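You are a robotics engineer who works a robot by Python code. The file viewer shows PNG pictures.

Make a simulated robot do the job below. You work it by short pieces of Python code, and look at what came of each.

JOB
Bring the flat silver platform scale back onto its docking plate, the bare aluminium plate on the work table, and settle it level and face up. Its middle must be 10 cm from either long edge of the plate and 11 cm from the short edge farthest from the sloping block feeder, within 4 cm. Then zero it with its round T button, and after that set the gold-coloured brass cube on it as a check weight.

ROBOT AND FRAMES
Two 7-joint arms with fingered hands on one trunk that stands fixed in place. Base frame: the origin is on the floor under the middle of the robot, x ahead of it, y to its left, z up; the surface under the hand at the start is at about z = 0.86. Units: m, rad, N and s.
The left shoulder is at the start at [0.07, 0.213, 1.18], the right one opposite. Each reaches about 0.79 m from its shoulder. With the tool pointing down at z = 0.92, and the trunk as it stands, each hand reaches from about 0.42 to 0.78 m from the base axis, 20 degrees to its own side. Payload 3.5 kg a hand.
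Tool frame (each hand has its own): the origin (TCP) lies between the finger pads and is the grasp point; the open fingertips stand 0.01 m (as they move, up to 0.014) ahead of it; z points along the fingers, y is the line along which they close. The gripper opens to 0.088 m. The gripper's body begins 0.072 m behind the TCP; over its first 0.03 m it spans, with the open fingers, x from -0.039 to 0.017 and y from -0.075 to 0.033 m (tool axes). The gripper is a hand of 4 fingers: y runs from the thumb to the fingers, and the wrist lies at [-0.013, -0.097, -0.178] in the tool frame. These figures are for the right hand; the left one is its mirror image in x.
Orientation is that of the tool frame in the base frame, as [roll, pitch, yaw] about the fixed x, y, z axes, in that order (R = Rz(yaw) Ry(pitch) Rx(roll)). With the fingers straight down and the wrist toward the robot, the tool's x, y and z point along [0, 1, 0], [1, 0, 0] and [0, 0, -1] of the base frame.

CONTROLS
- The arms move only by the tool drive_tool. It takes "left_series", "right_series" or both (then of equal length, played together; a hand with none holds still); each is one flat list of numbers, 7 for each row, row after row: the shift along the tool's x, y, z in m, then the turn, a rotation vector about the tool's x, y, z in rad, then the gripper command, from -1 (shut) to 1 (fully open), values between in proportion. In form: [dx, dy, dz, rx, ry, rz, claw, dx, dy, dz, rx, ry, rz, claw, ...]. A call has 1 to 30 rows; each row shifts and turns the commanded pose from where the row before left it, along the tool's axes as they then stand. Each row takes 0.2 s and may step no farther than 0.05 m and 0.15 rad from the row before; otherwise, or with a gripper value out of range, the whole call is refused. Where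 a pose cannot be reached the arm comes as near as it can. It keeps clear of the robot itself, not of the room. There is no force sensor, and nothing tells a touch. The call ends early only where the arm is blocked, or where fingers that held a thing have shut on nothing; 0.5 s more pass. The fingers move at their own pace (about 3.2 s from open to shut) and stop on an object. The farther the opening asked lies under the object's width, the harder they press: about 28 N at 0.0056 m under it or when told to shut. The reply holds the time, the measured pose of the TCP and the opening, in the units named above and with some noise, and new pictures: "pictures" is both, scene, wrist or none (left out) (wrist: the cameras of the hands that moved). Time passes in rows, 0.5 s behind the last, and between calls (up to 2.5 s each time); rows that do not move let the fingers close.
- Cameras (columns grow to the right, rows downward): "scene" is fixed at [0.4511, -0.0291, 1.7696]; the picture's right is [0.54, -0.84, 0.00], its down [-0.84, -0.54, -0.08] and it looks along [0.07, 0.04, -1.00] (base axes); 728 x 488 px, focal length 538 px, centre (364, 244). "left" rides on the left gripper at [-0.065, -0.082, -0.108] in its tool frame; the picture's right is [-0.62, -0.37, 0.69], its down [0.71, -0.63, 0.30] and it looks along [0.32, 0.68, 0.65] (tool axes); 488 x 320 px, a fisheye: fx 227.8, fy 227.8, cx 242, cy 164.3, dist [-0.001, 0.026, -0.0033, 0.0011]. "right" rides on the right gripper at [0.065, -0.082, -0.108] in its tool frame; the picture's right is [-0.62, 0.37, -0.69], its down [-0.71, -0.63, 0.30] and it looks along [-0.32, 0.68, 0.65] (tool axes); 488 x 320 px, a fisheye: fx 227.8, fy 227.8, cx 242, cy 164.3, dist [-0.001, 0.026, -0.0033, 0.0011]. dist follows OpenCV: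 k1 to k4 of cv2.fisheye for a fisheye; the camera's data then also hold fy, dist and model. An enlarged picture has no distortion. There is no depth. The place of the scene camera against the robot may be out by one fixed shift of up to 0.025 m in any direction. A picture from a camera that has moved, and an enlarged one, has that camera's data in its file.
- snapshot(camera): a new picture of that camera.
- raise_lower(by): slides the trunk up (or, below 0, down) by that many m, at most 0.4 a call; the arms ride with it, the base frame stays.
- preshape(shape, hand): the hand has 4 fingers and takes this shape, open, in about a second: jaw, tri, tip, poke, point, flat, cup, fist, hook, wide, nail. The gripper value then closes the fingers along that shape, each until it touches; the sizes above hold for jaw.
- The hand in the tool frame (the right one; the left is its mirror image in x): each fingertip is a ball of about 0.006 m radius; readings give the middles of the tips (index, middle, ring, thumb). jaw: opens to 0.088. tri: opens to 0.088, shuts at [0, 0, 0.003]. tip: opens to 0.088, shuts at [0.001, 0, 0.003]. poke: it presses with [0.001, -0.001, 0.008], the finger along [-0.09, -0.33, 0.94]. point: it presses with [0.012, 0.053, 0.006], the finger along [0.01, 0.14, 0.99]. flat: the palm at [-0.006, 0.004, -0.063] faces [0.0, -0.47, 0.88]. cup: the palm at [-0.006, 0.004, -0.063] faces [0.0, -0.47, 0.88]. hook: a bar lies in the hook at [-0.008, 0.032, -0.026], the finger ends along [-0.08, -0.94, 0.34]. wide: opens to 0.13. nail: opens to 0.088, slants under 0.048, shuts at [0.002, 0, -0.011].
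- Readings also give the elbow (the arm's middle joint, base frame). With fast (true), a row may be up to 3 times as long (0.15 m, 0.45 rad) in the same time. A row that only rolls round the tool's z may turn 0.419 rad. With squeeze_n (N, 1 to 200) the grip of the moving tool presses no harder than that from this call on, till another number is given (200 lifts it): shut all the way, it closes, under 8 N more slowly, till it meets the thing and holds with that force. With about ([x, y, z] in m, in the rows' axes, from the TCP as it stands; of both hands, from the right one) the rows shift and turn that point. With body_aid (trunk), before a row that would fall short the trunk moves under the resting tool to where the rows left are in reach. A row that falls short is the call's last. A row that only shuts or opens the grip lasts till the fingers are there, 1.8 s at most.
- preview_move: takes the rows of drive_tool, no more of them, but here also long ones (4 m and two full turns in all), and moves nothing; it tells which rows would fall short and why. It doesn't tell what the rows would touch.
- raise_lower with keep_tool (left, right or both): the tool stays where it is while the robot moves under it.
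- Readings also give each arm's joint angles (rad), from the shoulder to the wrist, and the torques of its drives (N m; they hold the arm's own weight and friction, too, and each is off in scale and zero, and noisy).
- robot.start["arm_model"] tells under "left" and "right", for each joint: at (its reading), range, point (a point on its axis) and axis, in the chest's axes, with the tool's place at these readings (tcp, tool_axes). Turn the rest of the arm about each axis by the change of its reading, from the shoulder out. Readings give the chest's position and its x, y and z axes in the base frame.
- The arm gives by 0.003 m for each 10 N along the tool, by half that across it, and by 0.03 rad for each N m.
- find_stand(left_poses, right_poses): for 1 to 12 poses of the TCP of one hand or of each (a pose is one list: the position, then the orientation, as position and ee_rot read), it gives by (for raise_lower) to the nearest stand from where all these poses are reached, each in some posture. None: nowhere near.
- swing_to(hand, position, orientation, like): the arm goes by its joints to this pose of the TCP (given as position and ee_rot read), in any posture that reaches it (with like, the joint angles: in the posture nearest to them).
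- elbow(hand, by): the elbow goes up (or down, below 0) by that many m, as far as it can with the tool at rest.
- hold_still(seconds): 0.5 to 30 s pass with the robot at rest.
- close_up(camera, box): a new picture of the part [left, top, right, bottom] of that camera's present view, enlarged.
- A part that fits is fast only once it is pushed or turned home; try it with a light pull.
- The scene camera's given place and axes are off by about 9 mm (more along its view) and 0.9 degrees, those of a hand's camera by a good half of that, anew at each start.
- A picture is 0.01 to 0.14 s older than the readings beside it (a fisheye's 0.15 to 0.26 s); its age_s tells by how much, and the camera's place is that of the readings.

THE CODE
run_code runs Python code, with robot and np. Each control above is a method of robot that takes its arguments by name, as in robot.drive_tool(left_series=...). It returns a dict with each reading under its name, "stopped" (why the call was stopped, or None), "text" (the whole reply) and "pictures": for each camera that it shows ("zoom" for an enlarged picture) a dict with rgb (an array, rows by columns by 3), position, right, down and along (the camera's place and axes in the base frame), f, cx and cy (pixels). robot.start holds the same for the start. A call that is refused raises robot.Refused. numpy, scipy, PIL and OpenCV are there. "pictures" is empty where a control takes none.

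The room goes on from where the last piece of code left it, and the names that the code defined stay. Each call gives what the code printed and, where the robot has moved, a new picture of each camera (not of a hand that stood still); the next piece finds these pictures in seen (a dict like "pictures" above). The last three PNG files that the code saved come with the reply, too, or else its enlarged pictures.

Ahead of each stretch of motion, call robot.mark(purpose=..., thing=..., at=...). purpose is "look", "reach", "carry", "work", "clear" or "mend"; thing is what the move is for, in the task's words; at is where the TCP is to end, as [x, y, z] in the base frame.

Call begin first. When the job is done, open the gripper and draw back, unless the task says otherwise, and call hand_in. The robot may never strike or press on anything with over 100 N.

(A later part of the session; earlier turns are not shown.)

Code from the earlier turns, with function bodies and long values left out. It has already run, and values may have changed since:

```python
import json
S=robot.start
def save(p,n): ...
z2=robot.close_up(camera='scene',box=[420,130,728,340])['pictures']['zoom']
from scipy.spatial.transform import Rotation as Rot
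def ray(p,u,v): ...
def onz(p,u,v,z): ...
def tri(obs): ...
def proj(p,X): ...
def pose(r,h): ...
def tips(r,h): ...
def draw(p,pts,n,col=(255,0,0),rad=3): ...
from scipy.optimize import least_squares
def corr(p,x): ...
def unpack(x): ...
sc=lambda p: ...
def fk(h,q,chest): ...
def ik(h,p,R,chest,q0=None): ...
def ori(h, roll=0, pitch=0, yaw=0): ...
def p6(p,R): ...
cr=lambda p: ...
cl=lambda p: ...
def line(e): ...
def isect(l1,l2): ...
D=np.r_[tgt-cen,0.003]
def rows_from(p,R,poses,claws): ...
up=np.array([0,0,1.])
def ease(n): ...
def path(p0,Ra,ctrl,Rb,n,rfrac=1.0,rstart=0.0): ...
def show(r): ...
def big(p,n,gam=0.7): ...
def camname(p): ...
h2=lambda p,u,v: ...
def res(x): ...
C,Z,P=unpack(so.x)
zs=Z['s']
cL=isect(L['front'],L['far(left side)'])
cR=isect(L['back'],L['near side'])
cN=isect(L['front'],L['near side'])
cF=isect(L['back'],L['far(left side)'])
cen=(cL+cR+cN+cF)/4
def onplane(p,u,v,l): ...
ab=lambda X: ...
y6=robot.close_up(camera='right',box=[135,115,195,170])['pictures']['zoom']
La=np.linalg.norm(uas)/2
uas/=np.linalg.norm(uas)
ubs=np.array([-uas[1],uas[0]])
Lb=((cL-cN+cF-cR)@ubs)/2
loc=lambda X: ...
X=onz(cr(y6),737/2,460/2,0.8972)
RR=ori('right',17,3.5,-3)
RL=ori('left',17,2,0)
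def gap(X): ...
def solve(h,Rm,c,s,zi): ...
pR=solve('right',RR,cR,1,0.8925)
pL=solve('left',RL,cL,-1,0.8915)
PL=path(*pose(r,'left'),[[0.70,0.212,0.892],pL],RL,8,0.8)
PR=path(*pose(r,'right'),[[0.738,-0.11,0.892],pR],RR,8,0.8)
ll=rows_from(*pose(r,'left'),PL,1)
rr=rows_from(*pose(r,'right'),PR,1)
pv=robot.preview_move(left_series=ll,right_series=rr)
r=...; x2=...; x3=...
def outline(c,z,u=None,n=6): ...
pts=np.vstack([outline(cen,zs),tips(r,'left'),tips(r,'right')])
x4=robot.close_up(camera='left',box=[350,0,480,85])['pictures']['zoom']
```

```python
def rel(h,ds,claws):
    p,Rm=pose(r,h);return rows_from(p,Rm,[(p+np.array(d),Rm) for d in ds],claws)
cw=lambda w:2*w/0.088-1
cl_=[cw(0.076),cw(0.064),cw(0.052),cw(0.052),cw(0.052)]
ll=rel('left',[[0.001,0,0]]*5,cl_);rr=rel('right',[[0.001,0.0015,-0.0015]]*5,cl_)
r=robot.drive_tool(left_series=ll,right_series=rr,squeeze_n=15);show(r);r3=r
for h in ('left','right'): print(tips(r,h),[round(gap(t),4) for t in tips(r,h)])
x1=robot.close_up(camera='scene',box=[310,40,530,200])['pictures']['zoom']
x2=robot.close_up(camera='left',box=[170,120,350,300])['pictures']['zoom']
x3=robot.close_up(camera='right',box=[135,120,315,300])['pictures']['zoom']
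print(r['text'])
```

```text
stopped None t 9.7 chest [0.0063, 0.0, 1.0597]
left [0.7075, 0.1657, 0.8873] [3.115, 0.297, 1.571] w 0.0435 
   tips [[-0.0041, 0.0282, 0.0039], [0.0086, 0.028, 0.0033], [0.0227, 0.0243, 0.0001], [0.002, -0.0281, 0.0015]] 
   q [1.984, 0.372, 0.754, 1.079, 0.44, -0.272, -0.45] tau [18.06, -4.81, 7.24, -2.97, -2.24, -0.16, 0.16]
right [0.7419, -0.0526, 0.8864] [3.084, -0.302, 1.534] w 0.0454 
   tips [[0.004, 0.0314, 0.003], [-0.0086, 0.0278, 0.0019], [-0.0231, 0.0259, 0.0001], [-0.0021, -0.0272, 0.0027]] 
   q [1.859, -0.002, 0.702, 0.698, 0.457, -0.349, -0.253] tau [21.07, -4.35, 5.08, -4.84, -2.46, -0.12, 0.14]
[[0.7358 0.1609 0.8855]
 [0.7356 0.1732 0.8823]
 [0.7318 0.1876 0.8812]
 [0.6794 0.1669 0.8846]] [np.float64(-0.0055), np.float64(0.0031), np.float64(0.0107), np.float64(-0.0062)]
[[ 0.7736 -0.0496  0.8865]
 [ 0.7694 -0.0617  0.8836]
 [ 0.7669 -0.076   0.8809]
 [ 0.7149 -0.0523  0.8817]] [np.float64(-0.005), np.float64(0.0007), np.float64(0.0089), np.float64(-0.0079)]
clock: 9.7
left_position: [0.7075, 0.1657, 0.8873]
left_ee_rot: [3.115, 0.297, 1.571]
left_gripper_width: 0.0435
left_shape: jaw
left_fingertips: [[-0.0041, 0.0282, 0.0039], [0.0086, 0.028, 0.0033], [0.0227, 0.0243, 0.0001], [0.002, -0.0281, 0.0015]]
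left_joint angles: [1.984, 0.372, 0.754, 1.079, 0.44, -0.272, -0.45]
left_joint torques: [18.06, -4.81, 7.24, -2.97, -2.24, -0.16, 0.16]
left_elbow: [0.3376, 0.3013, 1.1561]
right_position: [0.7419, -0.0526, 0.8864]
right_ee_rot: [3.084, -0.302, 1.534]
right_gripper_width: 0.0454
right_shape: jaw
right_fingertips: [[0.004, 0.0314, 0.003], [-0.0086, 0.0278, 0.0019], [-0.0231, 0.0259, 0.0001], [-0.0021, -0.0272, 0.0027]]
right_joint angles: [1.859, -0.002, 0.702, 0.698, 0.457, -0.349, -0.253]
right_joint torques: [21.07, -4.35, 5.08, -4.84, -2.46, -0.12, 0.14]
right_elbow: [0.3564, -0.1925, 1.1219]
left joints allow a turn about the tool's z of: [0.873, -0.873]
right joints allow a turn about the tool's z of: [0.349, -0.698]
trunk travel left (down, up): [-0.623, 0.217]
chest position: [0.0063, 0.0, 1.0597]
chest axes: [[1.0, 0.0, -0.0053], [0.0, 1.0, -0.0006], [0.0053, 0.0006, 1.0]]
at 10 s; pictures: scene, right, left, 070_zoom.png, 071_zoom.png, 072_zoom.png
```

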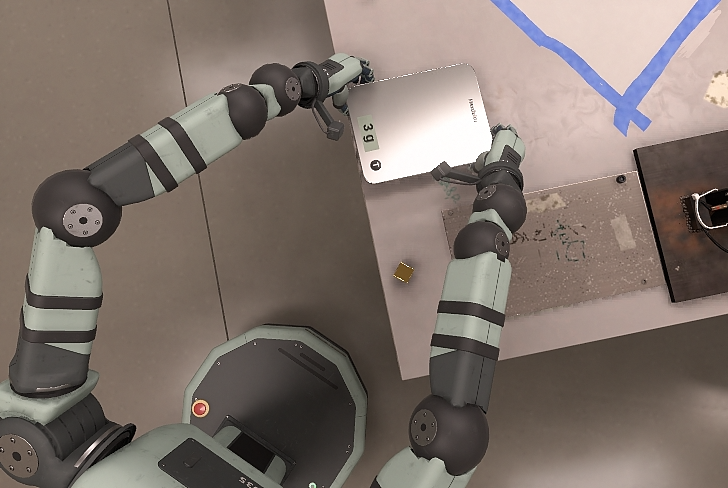

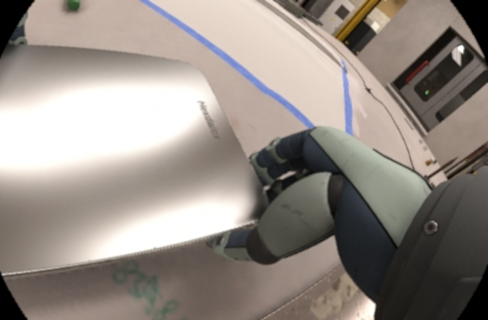

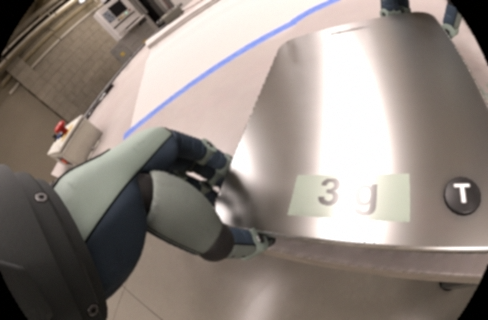

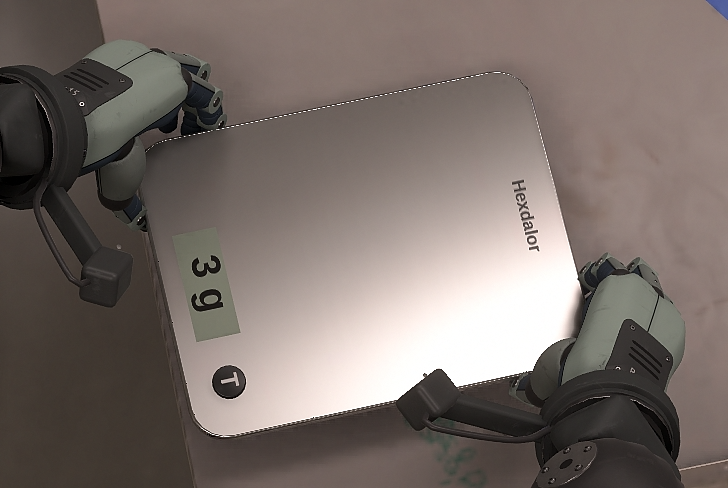

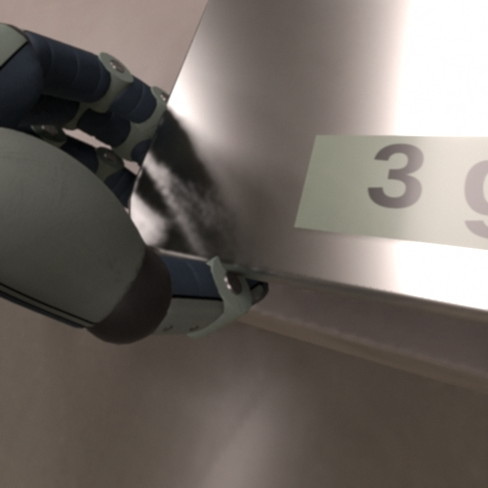

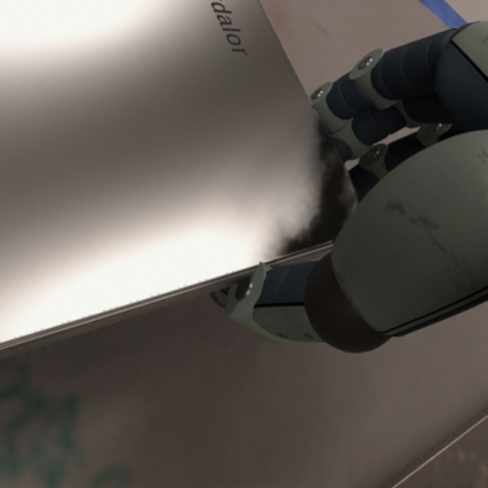

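```python
Bs=np.array([[uas[0],ubs[0],0],[uas[1],ubs[1],0],[0,0,1]]);c0=np.r_[cen,zs]
M={k:Bs.T@(P[k]-c0) for k in ('T','disp_a','disp_b','disp_c','disp_d','hex')}
def sdist(l):
    l=np.abs(l[:2])-[La/2-0.019,Lb/2-0.019];return np.linalg.norm(np.maximum(l,0))+min(l.max(),0)-0.019
def fitscale(pt,ed,cg):
    def f(x):
        c=cg+x[:3];B=Rot.from_rotvec(x[3:]).as_matrix()@Bs;o=[]
        for k,p,u,v in pt:
            oo,d=ray(p,u,v);o+=list(np.cross(c+B@M[k]-oo,d)*1000)
        for p,u,v in ed:
            oo,d=ray(p,u,v);X=oo+d*((c-oo)@B[:,2])/(d@B[:,2]);o.append(sdist(B.T@(X-c))*1000*abs(d@B[:,2]))
        return np.array(o)
    s=least_squares(f,np.zeros(6),x_scale=0.01)
    print('centre',cg+s.x[:3],'rot deg',np.degrees(s.x[3:]),'res',s.fun.round(1))
    return cg+s.x[:3],Rot.from_rotvec(s.x[3:]).as_matrix()@Bs
pl_,pr_=cl(r['pictures']['left']),cr(r['pictures']['right'])
c3,B3=fitscale([('T',sc(x1),229,382),('T',pl_,461,194),('disp_a',sc(x1),173,235),('disp_b',sc(x1),216,226),('disp_c',sc(x1),241,333),('disp_d',sc(x1),197,342),
 ('disp_a',cl(x2),295,227),('disp_b',cl(x2),316,134),('hex',sc(x1),526,216),('hex',pr_,208,119)],
 [(cl(x2),207,0),(cl(x2),150,143),(cl(x2),480,306),(cr(x3),257,0),(cr(x3),305,97),(cr(x3),2,345),(cr(x3),200,284),(pr_,80,49),(pr_,160,57),(pl_,330,28)],c0)
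print(M['T'])
for h in ('left','right'): print(h,[(round(sdist(B3.T@(t-c3)),4),round((B3.T@(t-c3))[2],4)) for t in tips(r,h)])
```

```text
Traceback (most recent call last):
  File "code17", line 17, in <module>
    pl_,pr_=cl(r['pictures']['left']),cr(r['pictures']['right'])
               ~~~~~~~~~~~~~^^^^^^^^
KeyError: 'left'
at 10 s; pictures: none, as the robot has not moved
```

```python
print(seen.keys())
pl_,pr_=cl(robot.snapshot(camera='left')['pictures']['left']),cr(robot.snapshot(camera='right')['pictures']['right'])
c3,B3=fitscale([('T',sc(x1),229,382),('T',pl_,461,194),('disp_a',sc(x1),173,235),('disp_b',sc(x1),216,226),('disp_c',sc(x1),241,333),('disp_d',sc(x1),197,342),
 ('disp_a',cl(x2),295,227),('disp_b',cl(x2),316,134),('hex',sc(x1),526,216),('hex',pr_,208,119)],
 [(cl(x2),207,0),(cl(x2),150,143),(cl(x2),480,306),(cr(x3),257,0),(cr(x3),305,97),(cr(x3),2,345),(cr(x3),200,284),(pr_,80,49),(pr_,160,57),(pl_,330,28)],c0)
print(M['T'])
for h in ('left','right'): print(h,np.array([(round(sdist(B3.T@(t-c3)),4),round((B3.T@(t-c3))[2],4)) for t in tips(r,h)]))
pl=np.array([onz(sc(z2),*uv,Z['p'])[:2] for uv in [(62,188),(120,453),(583,360),(516,95)]])
ua=(pl[3]-pl[0]+pl[2]-pl[1]);ua/=np.linalg.norm(ua);ub=np.array([-ua[1],ua[0]])
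tgt=(pl[0]+pl[1])/2+0.11*ua;print('target',tgt,ua,np.linalg.norm(pl[0]-pl[1]))
```

```text
dict_keys(['scene', 'right', 'left'])
centre [0.7255 0.0547 0.9017] rot deg [-0.0741  2.324   1.2118] res [-0.   0.7  0.1  0.2 -1.4  0.8 -0.4  0.3 -0.1 -0.6  0.6 -0.1 -0.3  0.7  0.   0.   0.7  0.1  0.9 -0.4  0.4  0.5 -0.6  0.4 -0.6  1.6 -0.2  0.2 -1.4
  0.1 -0.1  0.  -0.8  0.8  0.6 -0.3 -0.1 -0.1  0.7 -1.9]
[-0.0865 -0.0545  0.0008]
left [[ 0.0008 -0.0156]
 [ 0.0097 -0.0187]
 [ 0.0175 -0.02  ]
 [ 0.001  -0.0188]]
right [[-0.0022 -0.0135]
 [ 0.0033 -0.0166]
 [ 0.0113 -0.0194]
 [ 0.0005 -0.0206]]
target [ 0.6387 -0.2019] [ 0.7072 -0.707 ] 0.1937956274274079
at 10 s; pictures: none, as the robot has not moved
```

```python
Dxy=tgt-c3[:2]
robot.mark(purpose='carry',thing='flat silver platform scale',at=[float(v) for v in np.r_[pose(r,'right')[0][:2]+Dxy,0.876]])
ds=[[0,0,0.003],[0,0,0.009],[0,0,0.017],[-0.001,-0.003,0.025],[-0.003,-0.009,0.031]]
ll=rel('left',ds,cw(0.052));rr=rel('right',ds,cw(0.052))
r=robot.drive_tool(left_series=ll,right_series=rr);show(r);r4=r
x1=robot.close_up(camera='scene',box=[310,40,530,200])['pictures']['zoom']
x2=robot.close_up(camera='left',box=[170,120,350,300])['pictures']['zoom']
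x3=robot.close_up(camera='right',box=[135,120,315,300])['pictures']['zoom']
```

```text
stopped None t 11.2 chest [0.0061, -0.0003, 1.0597]
left [0.7044, 0.1556, 0.9191] [3.111, 0.299, 1.567] w 0.0475 
   tips [[-0.0034, 0.0297, 0.003], [0.0093, 0.0295, 0.0033], [0.0227, 0.0243, 0.0001], [0.0023, -0.0307, 0.0023]] 
   q [2.051, 0.358, 0.759, 1.098, 0.482, -0.304, -0.429] tau [17.36, -3.63, 6.4, -3.65, -1.78, 0.06, 0.16]
right [0.7399, -0.0614, 0.9192] [3.084, -0.303, 1.535] w 0.0502 
   tips [[0.0042, 0.0329, 0.0028], [-0.009, 0.0323, 0.0029], [-0.0231, 0.0259, 0.0001], [-0.0003, -0.0322, 0.0018]] 
   q [1.936, 0.028, 0.709, 0.749, 0.482, -0.38, -0.251] tau [20.92, -3.09, 4.59, -5.6, -2.02, -0.19, 0.06]
at 11 s; pictures: scene, right, left, 077_zoom.png, 078_zoom.png, 079_zoom.png
```

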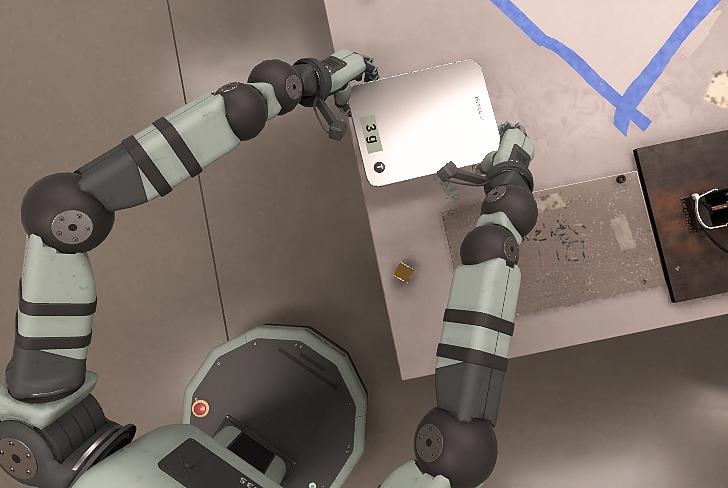

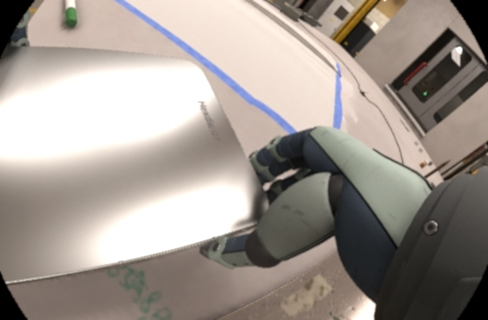

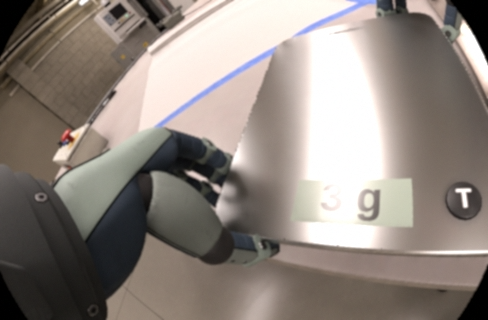

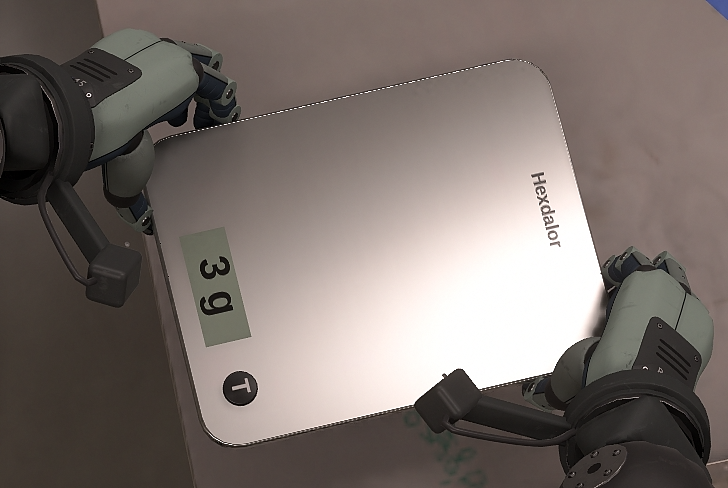

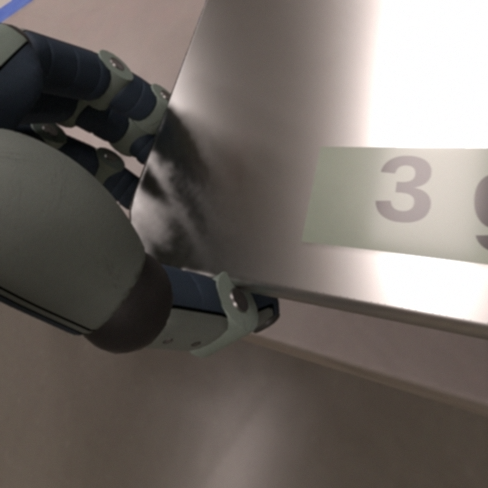

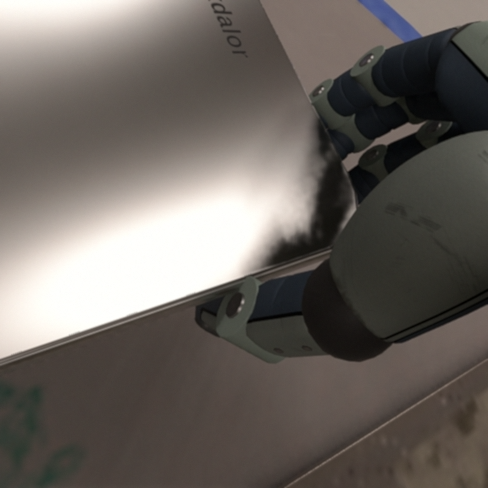

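```python
moved=(pose(r4,'left')[0]+pose(r4,'right')[0]-pose(r3,'left')[0]-pose(r3,'right')[0])/2
Dv=np.r_[tgt+0.002*ua-c3[:2]-moved[:2],0.880-0.9192];print(Dv)
I3=np.eye(3)
ds=[p for p,_ in path(np.zeros(3),I3,[Dv*[0.3,0.3,0]+[0,0,0.005],Dv*[0.9,0.9,0]+[0,0,0.005],Dv*[1,1,0],Dv+[0,0,0.005]],I3,17)]
ds=[ds[0]*0.4]+ds+[Dv+[0,0,0.002],Dv]
print(np.array(ds))
ll=rel('left',ds,cw(0.052));rr=rel('right',ds,cw(0.052))
pv=robot.preview_move(left_series=ll,right_series=rr);print(pv['text'])
print('expected');print(tips(r,'left')+Dv);print(tips(r,'right')+Dv)
z0=[0,0,0,0,0,0,cw(0.052)]
print(robot.preview_move(left_series=z0,right_series=z0)['text'])
```

```text
[-0.0828 -0.2485 -0.0392]
[[-0.0008 -0.0023  0.0001]
 [-0.002  -0.0059  0.0004]
 [-0.0059 -0.0176  0.001 ]
 [-0.0118 -0.0353  0.0018]
 [-0.0176 -0.0529  0.0023]
 [-0.0235 -0.0706  0.0027]
 [-0.0294 -0.0882  0.003 ]
 [-0.0353 -0.1059  0.0031]
 [-0.0412 -0.1235  0.003 ]
 [-0.0471 -0.1412  0.0027]
 [-0.0529 -0.1588  0.0022]
 [-0.0588 -0.1765  0.0012]
 [-0.0647 -0.1941 -0.0003]
 [-0.0705 -0.2116 -0.0027]
 [-0.0762 -0.2287 -0.0072]
 [-0.0812 -0.2436 -0.0168]
 [-0.0827 -0.2481 -0.028 ]
 [-0.0828 -0.2485 -0.0342]
 [-0.0828 -0.2485 -0.0372]
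 [-0.0828 -0.2485 -0.0392]]
every row is in reach
left fingertips at the last pose, as now bent (base frame): [[0.648, -0.1, 0.88], [0.65, -0.087, 0.875], [0.644, -0.073, 0.875], [0.589, -0.094, 0.877]]
right fingertips at the last pose, as now bent (base frame): [[0.69, -0.304, 0.882], [0.688, -0.316, 0.878], [0.682, -0.33, 0.876], [0.625, -0.305, 0.877]]
expected
[[ 0.6513 -0.0969  0.8789]
 [ 0.6512 -0.0849  0.8749]
 [ 0.6459 -0.0711  0.8738]
 [ 0.591  -0.0916  0.8761]]
[[ 0.6902 -0.3068  0.8804]
 [ 0.6892 -0.3194  0.8763]
 [ 0.6821 -0.3333  0.8744]
 [ 0.6251 -0.308   0.8764]]
every row is in reach
left fingertips at the last pose, as now bent (base frame): [[0.732, 0.149, 0.92], [0.733, 0.161, 0.915], [0.727, 0.175, 0.914], [0.672, 0.154, 0.917]]
right fingertips at the last pose, as now bent (base frame): [[0.771, -0.055, 0.921], [0.77, -0.067, 0.917], [0.763, -0.081, 0.915], [0.706, -0.057, 0.917]]
at 11 s; pictures: scene
```

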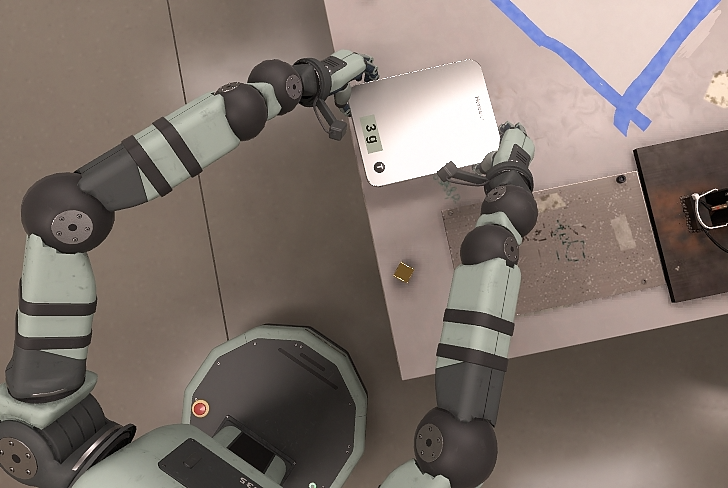

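```python
def relc(Rm,ds,claws): return rows_from(np.zeros(3),Rm,[(np.array(d),Rm) for d in ds],claws)
ll=relc(RL,ds,cw(0.052));rr=relc(RR,ds,cw(0.052))
pv=robot.preview_move(left_series=ll,right_series=rr);print(pv['text'])
import re
def ptips(t): return [np.array(json.loads(m)) for m in re.findall(r'(\[\[.*?\]\])',t)]
a=ptips(pv['text']);b=ptips(robot.preview_move(left_series=z0,right_series=z0)['text'])
dd=(a[0]-b[0]).mean(0)-(a[1]-b[1]).mean(0);print(dd)
if 'every row is in reach' in pv['text'] and abs(dd[1])<0.002 and np.linalg.norm(dd)<0.005:
    r=robot.drive_tool(left_series=ll,right_series=rr);show(r);r5=r
    for h in ('left','right'): print(tips(r,h))
    x1=robot.close_up(camera='scene',box=[390,160,660,345])['pictures']['zoom']
    x2=robot.close_up(camera='left',box=[170,120,350,300])['pictures']['zoom']
    x3=robot.close_up(camera='right',box=[135,120,315,300])['pictures']['zoom']
```

```text
every row is in reach
left fingertips at the last pose, as now bent (base frame): [[0.65, -0.1, 0.881], [0.651, -0.088, 0.876], [0.645, -0.074, 0.876], [0.59, -0.094, 0.878]]
right fingertips at the last pose, as now bent (base frame): [[0.689, -0.303, 0.881], [0.688, -0.316, 0.877], [0.681, -0.33, 0.875], [0.624, -0.305, 0.876]]
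[ 0.     -0.0003  0.0015]
stopped None t 15.6 chest [0.0045, -0.0017, 1.0605]
left [0.6208, -0.0942, 0.8795] [3.114, 0.295, 1.565] w 0.048 
   tips [[-0.0047, 0.0305, 0.0031], [0.0093, 0.0295, 0.0033], [0.0227, 0.0243, 0.0001], [0.0031, -0.0319, 0.0019]] 
   q [2.007, -0.11, 0.942, 1.206, 0.696, 0.002, -0.009] tau [17.29, 1.66, 6.18, -3.99, -1.73, 0.73, 0.26]
right [0.6554, -0.3107, 0.8763] [3.085, -0.303, 1.532] w 0.0504 
   tips [[0.0042, 0.0329, 0.0028], [-0.009, 0.0323, 0.0029], [-0.0231, 0.0259, 0.0001], [-0.0003, -0.0322, 0.0018]] 
   q [2.129, 0.742, 0.588, 1.328, 0.328, -0.241, -0.611] tau [17.48, -6.81, 7.33, -3.09, -2.24, -0.72, 0.04]
[[ 0.6513 -0.0995  0.8787]
 [ 0.6504 -0.0862  0.8744]
 [ 0.6452 -0.0725  0.8734]
 [ 0.589  -0.0919  0.8759]]
[[ 0.6885 -0.3077  0.8767]
 [ 0.6875 -0.3202  0.8726]
 [ 0.6804 -0.3341  0.8707]
 [ 0.6234 -0.3087  0.8728]]
at 16 s; pictures: scene, right, left, 087_zoom.png, 088_zoom.png, 089_zoom.png
```

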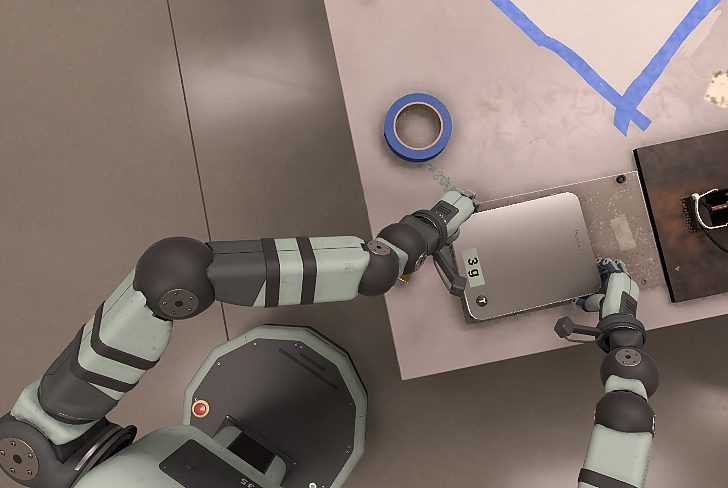

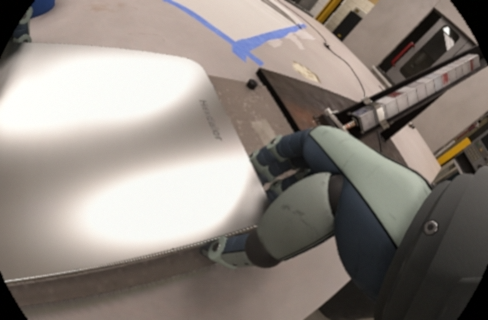

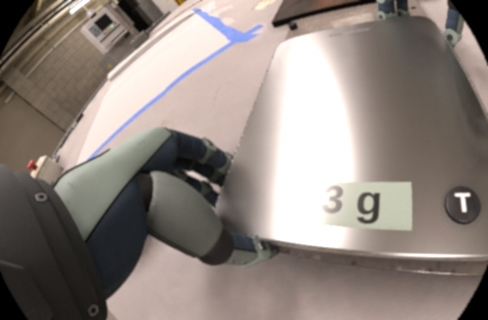

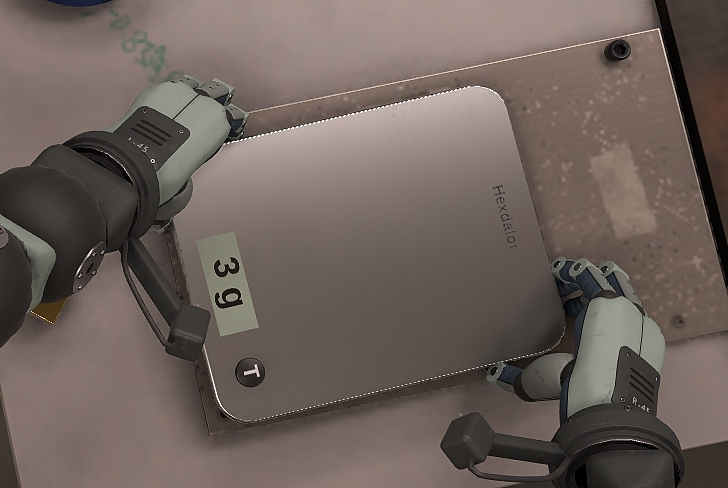

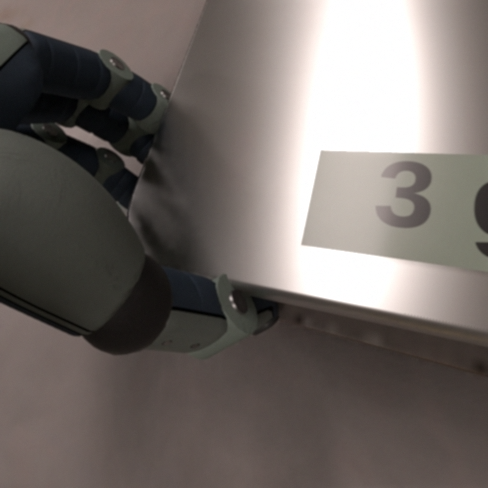

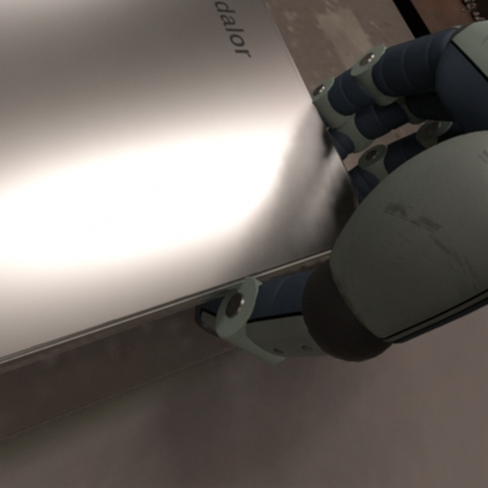

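```python
pl_,pr_=cl(seen['left']),cr(seen['right'])
c5,B5=fitscale([('T',sc(x1),250,373),('T',pl_,463,202),('disp_a',sc(x1),196,240),('disp_b',sc(x1),238,231),('disp_c',sc(x1),259,327),('disp_d',sc(x1),219,336),
 ('disp_a',cl(x2),302,244),('disp_b',cl(x2),321,151),('hex',sc(x1),505,218),('hex',pr_,210,121)],
 [(cl(x2),207,0),(cl(x2),150,145),(cl(x2),480,328),(cr(x3),264,0),(cr(x3),311,97),(cr(x3),2,358),(cr(x3),200,292),(pr_,80,46),(pr_,160,55),(pl_,330,29)],np.r_[tgt,0.89])
print(ab(c5)-ab(np.r_[tgt,0]))
w1=robot.close_up(camera='scene',box=[360,85,480,170])['pictures']['zoom']
```

```text
centre [ 0.6368 -0.2055  0.8916] rot deg [0.3584 0.9358 1.9348] res [-0.5  0.1 -0.1  0.3  0.8 -0.4 -0.2 -0.5  0.  -2.6 -1.8 -0.2 -0.5 -0.5  0.   0.7  0.2  0.   0.9  1.2  0.6  0.8  1.5  0.4 -1.1  0.7 -0.5 -0.4 -0.4
 -0.6 -0.9  0.1  1.   1.4  1.1 -1.4 -1.   1.7  0.5 -3.2]
[ 0.0012 -0.0039  0.8916]
at 16 s; pictures: 091_zoom.png
```

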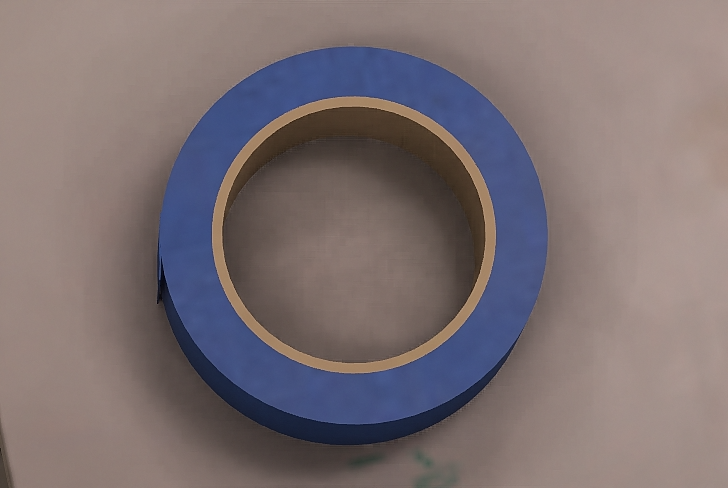

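```python
robot.mark(purpose='clear',thing='flat silver platform scale',at=[float(v) for v in pose(r,'right')[0]+[0,0,-0.001]])
ws=[0.052,0.052]+list(np.arange(0.0555,0.0811,0.0032))+[0.088]
n=len(ws)
ll=relc(RL,[[0,0,-0.002]]+[[0,0,-0.004]]*(n-1),[min(1,cw(w)) for w in ws]);rr=relc(RR,[[0,0,-0.0005]]+[[0,0,-0.001]]*(n-1),[min(1,cw(w)) for w in ws])
r=robot.drive_tool(left_series=ll,right_series=rr);show(r);r6=r
for h in ('left','right'): print(tips(r,h))
x1=robot.close_up(camera='scene',box=[390,160,660,345])['pictures']['zoom']
x2=robot.close_up(camera='left',box=[170,120,350,300])['pictures']['zoom']
x3=robot.close_up(camera='right',box=[135,120,315,300])['pictures']['zoom']
```

```text
stopped None t 20.4 chest [0.0036, -0.0021, 1.0597]
left [0.62, -0.0944, 0.8785] [3.112, 0.296, 1.564] w 0.0864 
   tips [[-0.006, 0.05, 0.0015], [0.0088, 0.0501, 0.0037], [0.023, 0.0503, 0.0012], [-0.0002, -0.0504, 0.001]] 
   q [2.004, -0.112, 0.941, 1.204, 0.691, 0.007, -0.007] tau [15.67, 2.56, 3.75, -3.68, -0.44, 0.38, 0.0]
right [0.6556, -0.3062, 0.8789] [3.081, -0.301, 1.541] w 0.085 
   tips [[0.005, 0.0464, 0.0028], [-0.0111, 0.0502, 0.0029], [-0.0226, 0.0509, 0.0006], [0.0001, -0.0496, 0.0008]] 
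   q [2.129, 0.733, 0.59, 1.332, 0.326, -0.232, -0.606] tau [16.2, -5.07, 5.29, -3.98, -1.15, 0.11, 0.02]
[[ 0.67   -0.1005  0.8802]
 [ 0.6702 -0.087   0.8738]
 [ 0.6705 -0.0727  0.8721]
 [ 0.5696 -0.095   0.8762]]
[[ 0.7022 -0.3028  0.8804]
 [ 0.7055 -0.3183  0.8757]
 [ 0.7058 -0.33    0.8746]
 [ 0.6062 -0.3035  0.8753]]
at 20 s; pictures: scene, right, left, 093_zoom.png, 094_zoom.png, 095_zoom.png
```

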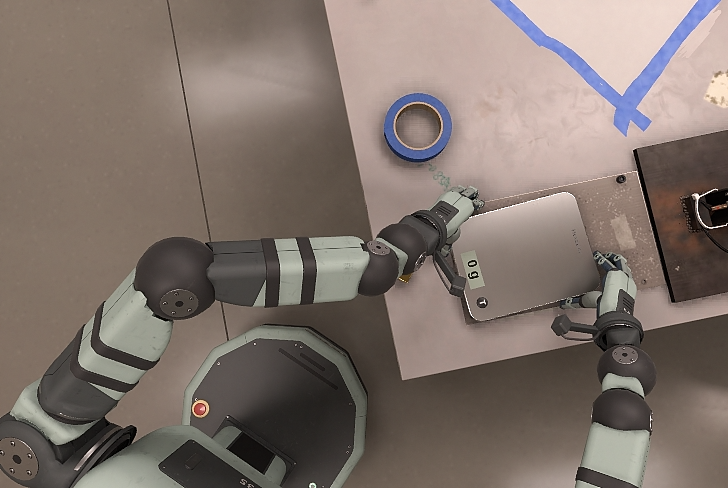

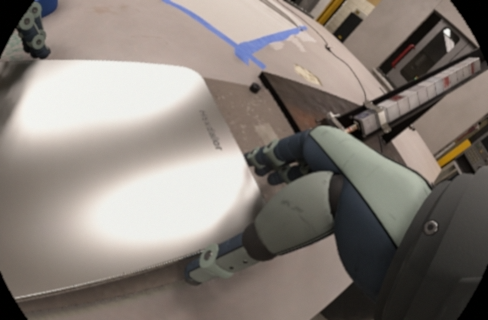

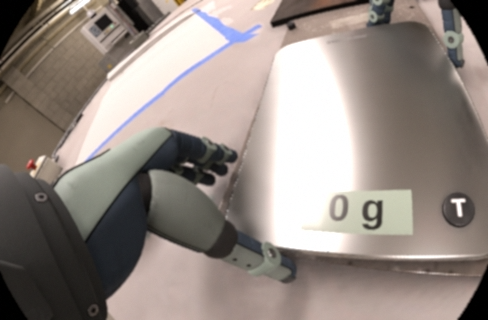

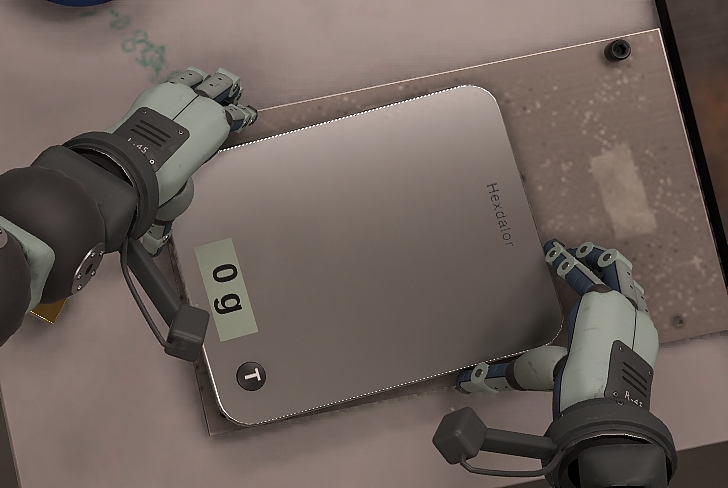

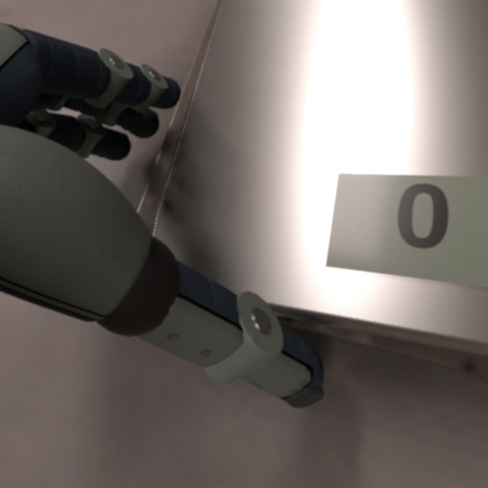

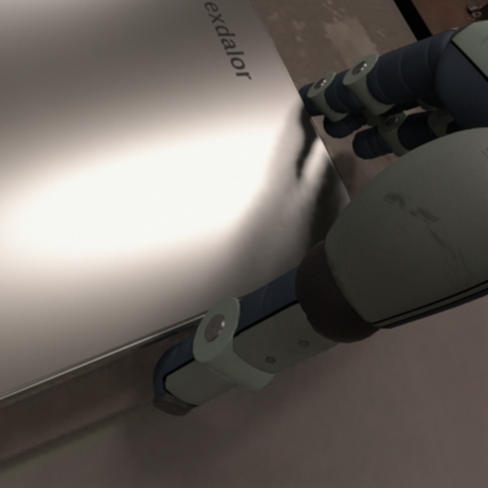

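```python
pl_,pr_=cl(seen['left']),cr(seen['right'])
c6,B6=fitscale([('T',sc(x1),251,376),('T',pl_,459,208),('disp_a',sc(x1),193,248),('disp_b',sc(x1),232,237),('disp_c',sc(x1),259,332),('disp_d',sc(x1),220,343),
 ('disp_a',cl(x2),327,266),('disp_b',cl(x2),339,173),('hex',sc(x1),500,215),('hex',cr(x3),228,42)],
 [(cl(x2),222,0),(cl(x2),165,190),(cl(x2),480,343),(cr(x3),251,0),(cr(x3),340,182),(cr(x3),2,398),(cr(x3),180,324),(pr_,80,60),(pr_,160,64),(pl_,330,34)],np.r_[tgt,0.88])
print(ab(c6)-ab(np.r_[tgt,0]))
print([c6+B6@[sa*La/2,sb*Lb/2,0] for sa,sb in [(-1,1),(-1,-1),(1,-1),(1,1)]])
for h in ('left','right'): print(h,np.array([(round(sdist(B6.T@(t-c6)),4),round((B6.T@(t-c6))[2],4)) for t in tips(r,h)]))
x4=robot.close_up(camera='left',box=[360,0,480,80])['pictures']['zoom']
x5=robot.close_up(camera='right',box=[215,125,295,195])['pictures']['zoom']
```

```text
centre [ 0.6364 -0.2061  0.8825] rot deg [ 0.6359 -0.5887  3.2991] res [-1.3 -0.6 -0.   1.4 -0.5  0.3 -0.6  0.6 -0.2 -1.4 -0.5 -0.2 -1.7 -0.4 -0.1 -1.1  0.8 -0.2  2.6  0.6  1.2  2.4  0.5  1.4 -0.7 -0.2 -0.1 -1.8  0.7
 -2.   0.6  0.4  1.7  0.6  0.7 -0.7 -1.  -0.1  0.4 -1.2]
[ 0.0013 -0.0045  0.8825]
[array([ 0.6099, -0.071 ,  0.8838]), array([ 0.4991, -0.1969,  0.8813]), array([ 0.6629, -0.3411,  0.8813]), array([ 0.7738, -0.2152,  0.8838])]
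left [[ 0.0175 -0.0038]
 [ 0.0277 -0.0104]
 [ 0.0386 -0.0123]
 [ 0.0143 -0.0069]]
right [[ 0.0042 -0.0017]
 [ 0.0169 -0.0062]
 [ 0.0248 -0.0072]
 [ 0.0093 -0.0058]]
at 20 s; pictures: 097_zoom.png, 098_zoom.png
```

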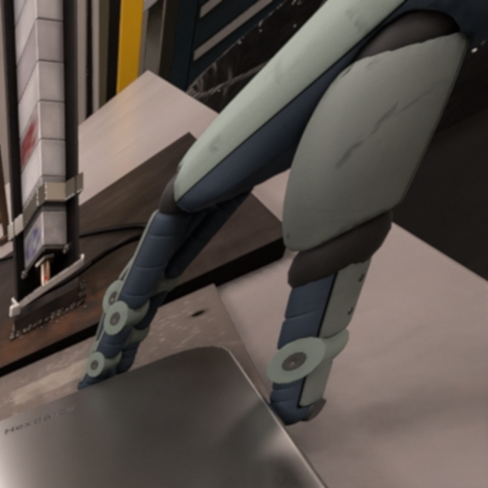

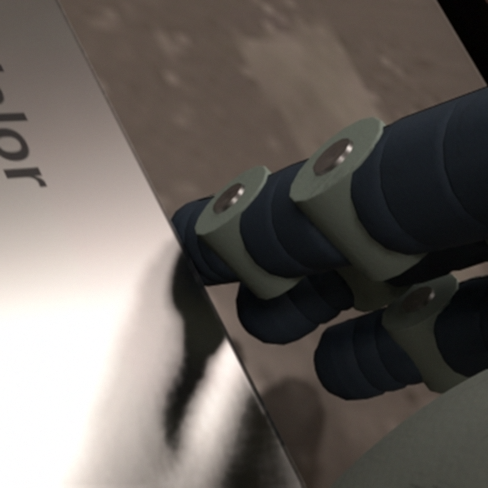

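```python
Tp=c6+B6@M['T'];print(Tp)
Rp=ori('right',0,4,0)
hov=np.r_[Tp[:2],0.935];park=np.array([0.51,0.19,0.99])
pr0,Rr0=pose(r,'right');pl0,Rl0=pose(r,'left')
o1=pr0+[0.002,-0.005,0.002];o2=pr0+[0.003,-0.010,0.012];o3=pr0+[0.0,-0.010,0.028]
PR=[(o1,RR),(o2,RR),(o3,RR)]+path(o3,RR,[o3+[-0.005,0.002,0.03],hov],Rp,9)
l1=pl0+[0,0.005,0.006]
PL=[(l1,RL)]+path(l1,RL,[pl0+[0,0.04,0.08],park],ori('left',0,0,0),11,1,0.1)
ll=rows_from(pl0,RL,PL,1);rr=rows_from(pr0,RR,PR,1)
pv=robot.preview_move(left_series=ll,right_series=rr);print(pv['text'])
if 'every row is in reach' in pv['text']:
    robot.mark(purpose='reach',thing='round T button of the scale',at=[float(v) for v in hov])
    r=robot.drive_tool(left_series=ll,right_series=rr);show(r)
    r=robot.preshape(shape='poke',hand='right');show(r);r7=r
    print(tips(r,'right'))
    x1=robot.close_up(camera='scene',box=[390,160,660,345])['pictures']['zoom']
    x3=robot.close_up(camera='right',box=[100,130,290,320])['pictures']['zoom']
```

```text
[ 0.5354 -0.1898  0.8825]
every row is in reach
left fingertips at the last pose, as now bent (base frame): [[0.56, 0.183, 0.987], [0.56, 0.198, 0.985], [0.56, 0.212, 0.988], [0.459, 0.188, 0.989]]
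right fingertips at the last pose, as now bent (base frame): [[0.583, -0.185, 0.936], [0.586, -0.2, 0.936], [0.586, -0.213, 0.939], [0.486, -0.19, 0.931]]
stopped None t 23.9 chest [0.0036, -0.0003, 1.0586]
left [0.5107, 0.1885, 0.9897] [-3.14, 0.002, 1.574] w 0.0864 
   tips [[-0.006, 0.05, 0.0015], [0.0088, 0.0501, 0.0037], [0.023, 0.0503, 0.0012], [-0.0002, -0.0504, 0.001]] 
   q [2.59, 0.614, 0.831, 1.988, 0.983, -0.079, -0.283] tau [9.69, -2.94, 4.69, -3.36, -0.26, 0.4, 0.03]
right [0.5358, -0.1892, 0.9353] [3.076, -0.011, 1.568] w 0.0869 
   tips [[0.0041, 0.0458, 0.0032], [-0.0111, 0.0502, 0.0029], [-0.0226, 0.0509, 0.0006], [0.0001, -0.0496, 0.0008]] 
   q [2.524, 0.548, 0.648, 2.014, 0.75, 0.12, -0.248] tau [12.35, -2.75, 4.21, -4.95, -0.49, 0.48, 0.03]
stopped None t 25.5 chest [0.0035, -0.0002, 1.0586]
left [0.5106, 0.1886, 0.9897] [-3.14, 0.002, 1.574] w 0.0864 
   tips [[-0.006, 0.05, 0.0015], [0.0088, 0.0501, 0.0037], [0.023, 0.0503, 0.0012], [-0.0002, -0.0504, 0.001]] 
   q [2.59, 0.614, 0.831, 1.99, 0.983, -0.079, -0.283] tau [10.51, -3.11, 4.44, -3.44, -0.23, 0.41, 0.04]
right [0.536, -0.1897, 0.9356] [3.069, -0.003, 1.573] w 0.0 
   tips [[0.0011, 0.0059, 0.0043], [-0.008, -0.003, -0.0333], [-0.0201, -0.0062, -0.0409], [0.0093, 0.0006, -0.0321]] 
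   q [2.524, 0.545, 0.646, 2.016, 0.754, 0.124, -0.248] tau [13.05, -3.18, 4.52, -4.84, -0.31, 0.43, -0.02]
[[ 0.5422 -0.1886  0.9317]
 [ 0.5306 -0.1978  0.9686]
 [ 0.5269 -0.2099  0.9759]
 [ 0.5342 -0.1805  0.9677]]
at 25 s; pictures: scene, right, left, 102_zoom.png, 103_zoom.png
```

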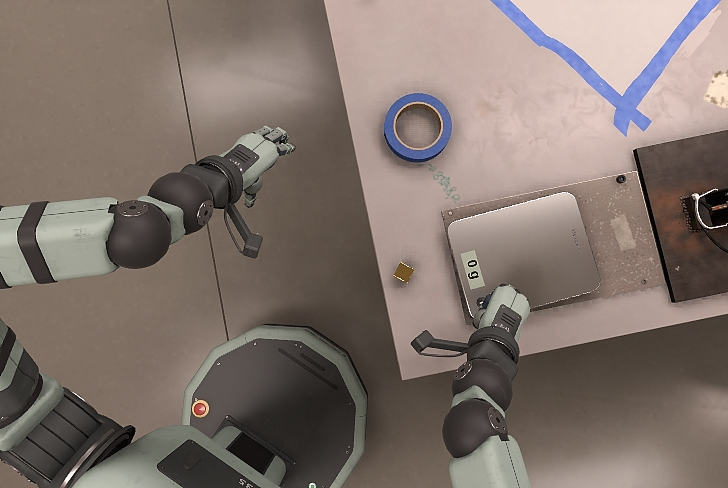

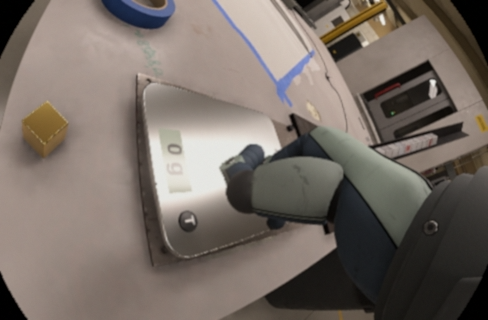

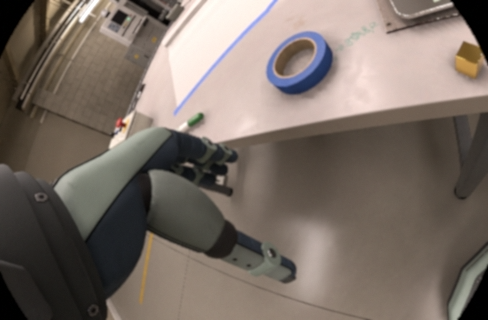

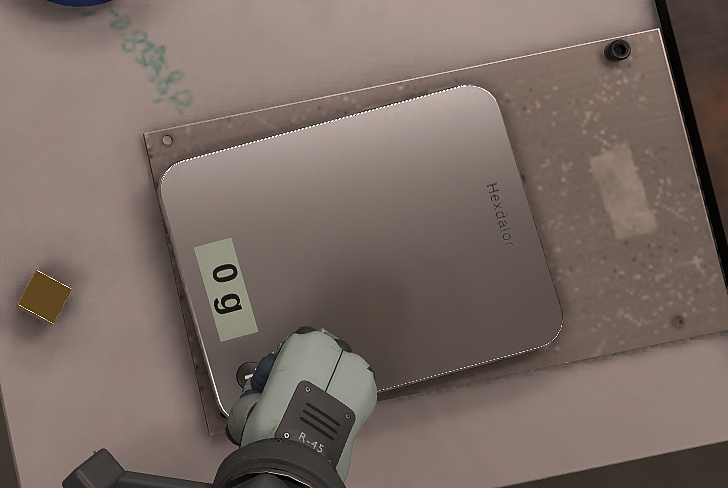

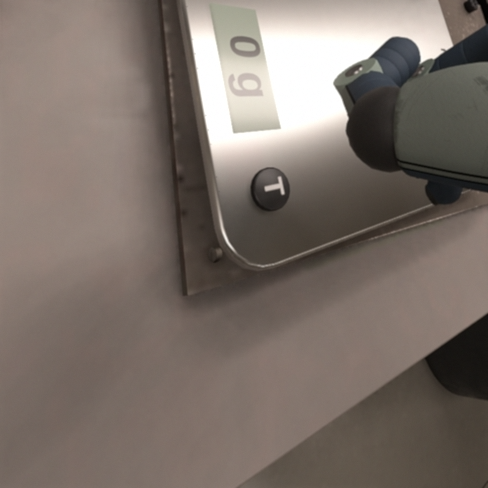

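```python
print('T',tri([(sc(x1),251,376),(cr(x3),271,188)]))
for k,a,b in [('a',(193,248),(210,2)),('b',(232,237),(256,10)),('c',(259,332),(281,128)),('d',(220,343),(233,133))]:
    print(k,tri([(sc(x1),*a),(cr(x3),*b)]))
print('plate corner',tri([(sc(x1),211,436),(cr(x3),188,295)]))
x6=robot.close_up(camera='right',box=[10,90,80,165])
print(x6['text'][:600]);x6=x6['pictures']['zoom']
x7=robot.close_up(camera='left',box=[380,0,488,85])['pictures']['zoom']
x8=robot.close_up(camera='scene',box=[430,170,630,335])['pictures']['zoom']
print(proj(cr(x3),tips(r,'right')))
print(robot.preview_move(right_series=[0,0,0,0,0,0,1])['text'])
```

```text
T (array([ 0.5362, -0.19  ,  0.8842]), [0.0008, 0.0008])
a (array([ 0.582 , -0.1181,  0.8863]), [0.0005, 0.0005])
b (array([ 0.6014, -0.1343,  0.884 ]), [0.0008, 0.0008])
c (array([ 0.5616, -0.1793,  0.884 ]), [0.0012, 0.0012])
d (array([ 0.5423, -0.1629,  0.8859]), [0.001, 0.001])
plate corner (array([ 0.4934, -0.1937,  0.8611]), [0.001, 0.001])
2.77 times; it has an f, cx and cy of its own
[[352.1035 147.7906]
 [442.5444 164.8333]
 [484.6031 195.8663]
 [408.2356 117.5588]]
every row is in reach
right fingertips at the last pose, as now bent (base frame): [[0.542, -0.189, 0.932], [0.53, -0.198, 0.97], [0.527, -0.211, 0.976], [0.534, -0.181, 0.968]]
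at 25 s; pictures: scene, 105_zoom.png, 106_zoom.png, 107_zoom.png
```

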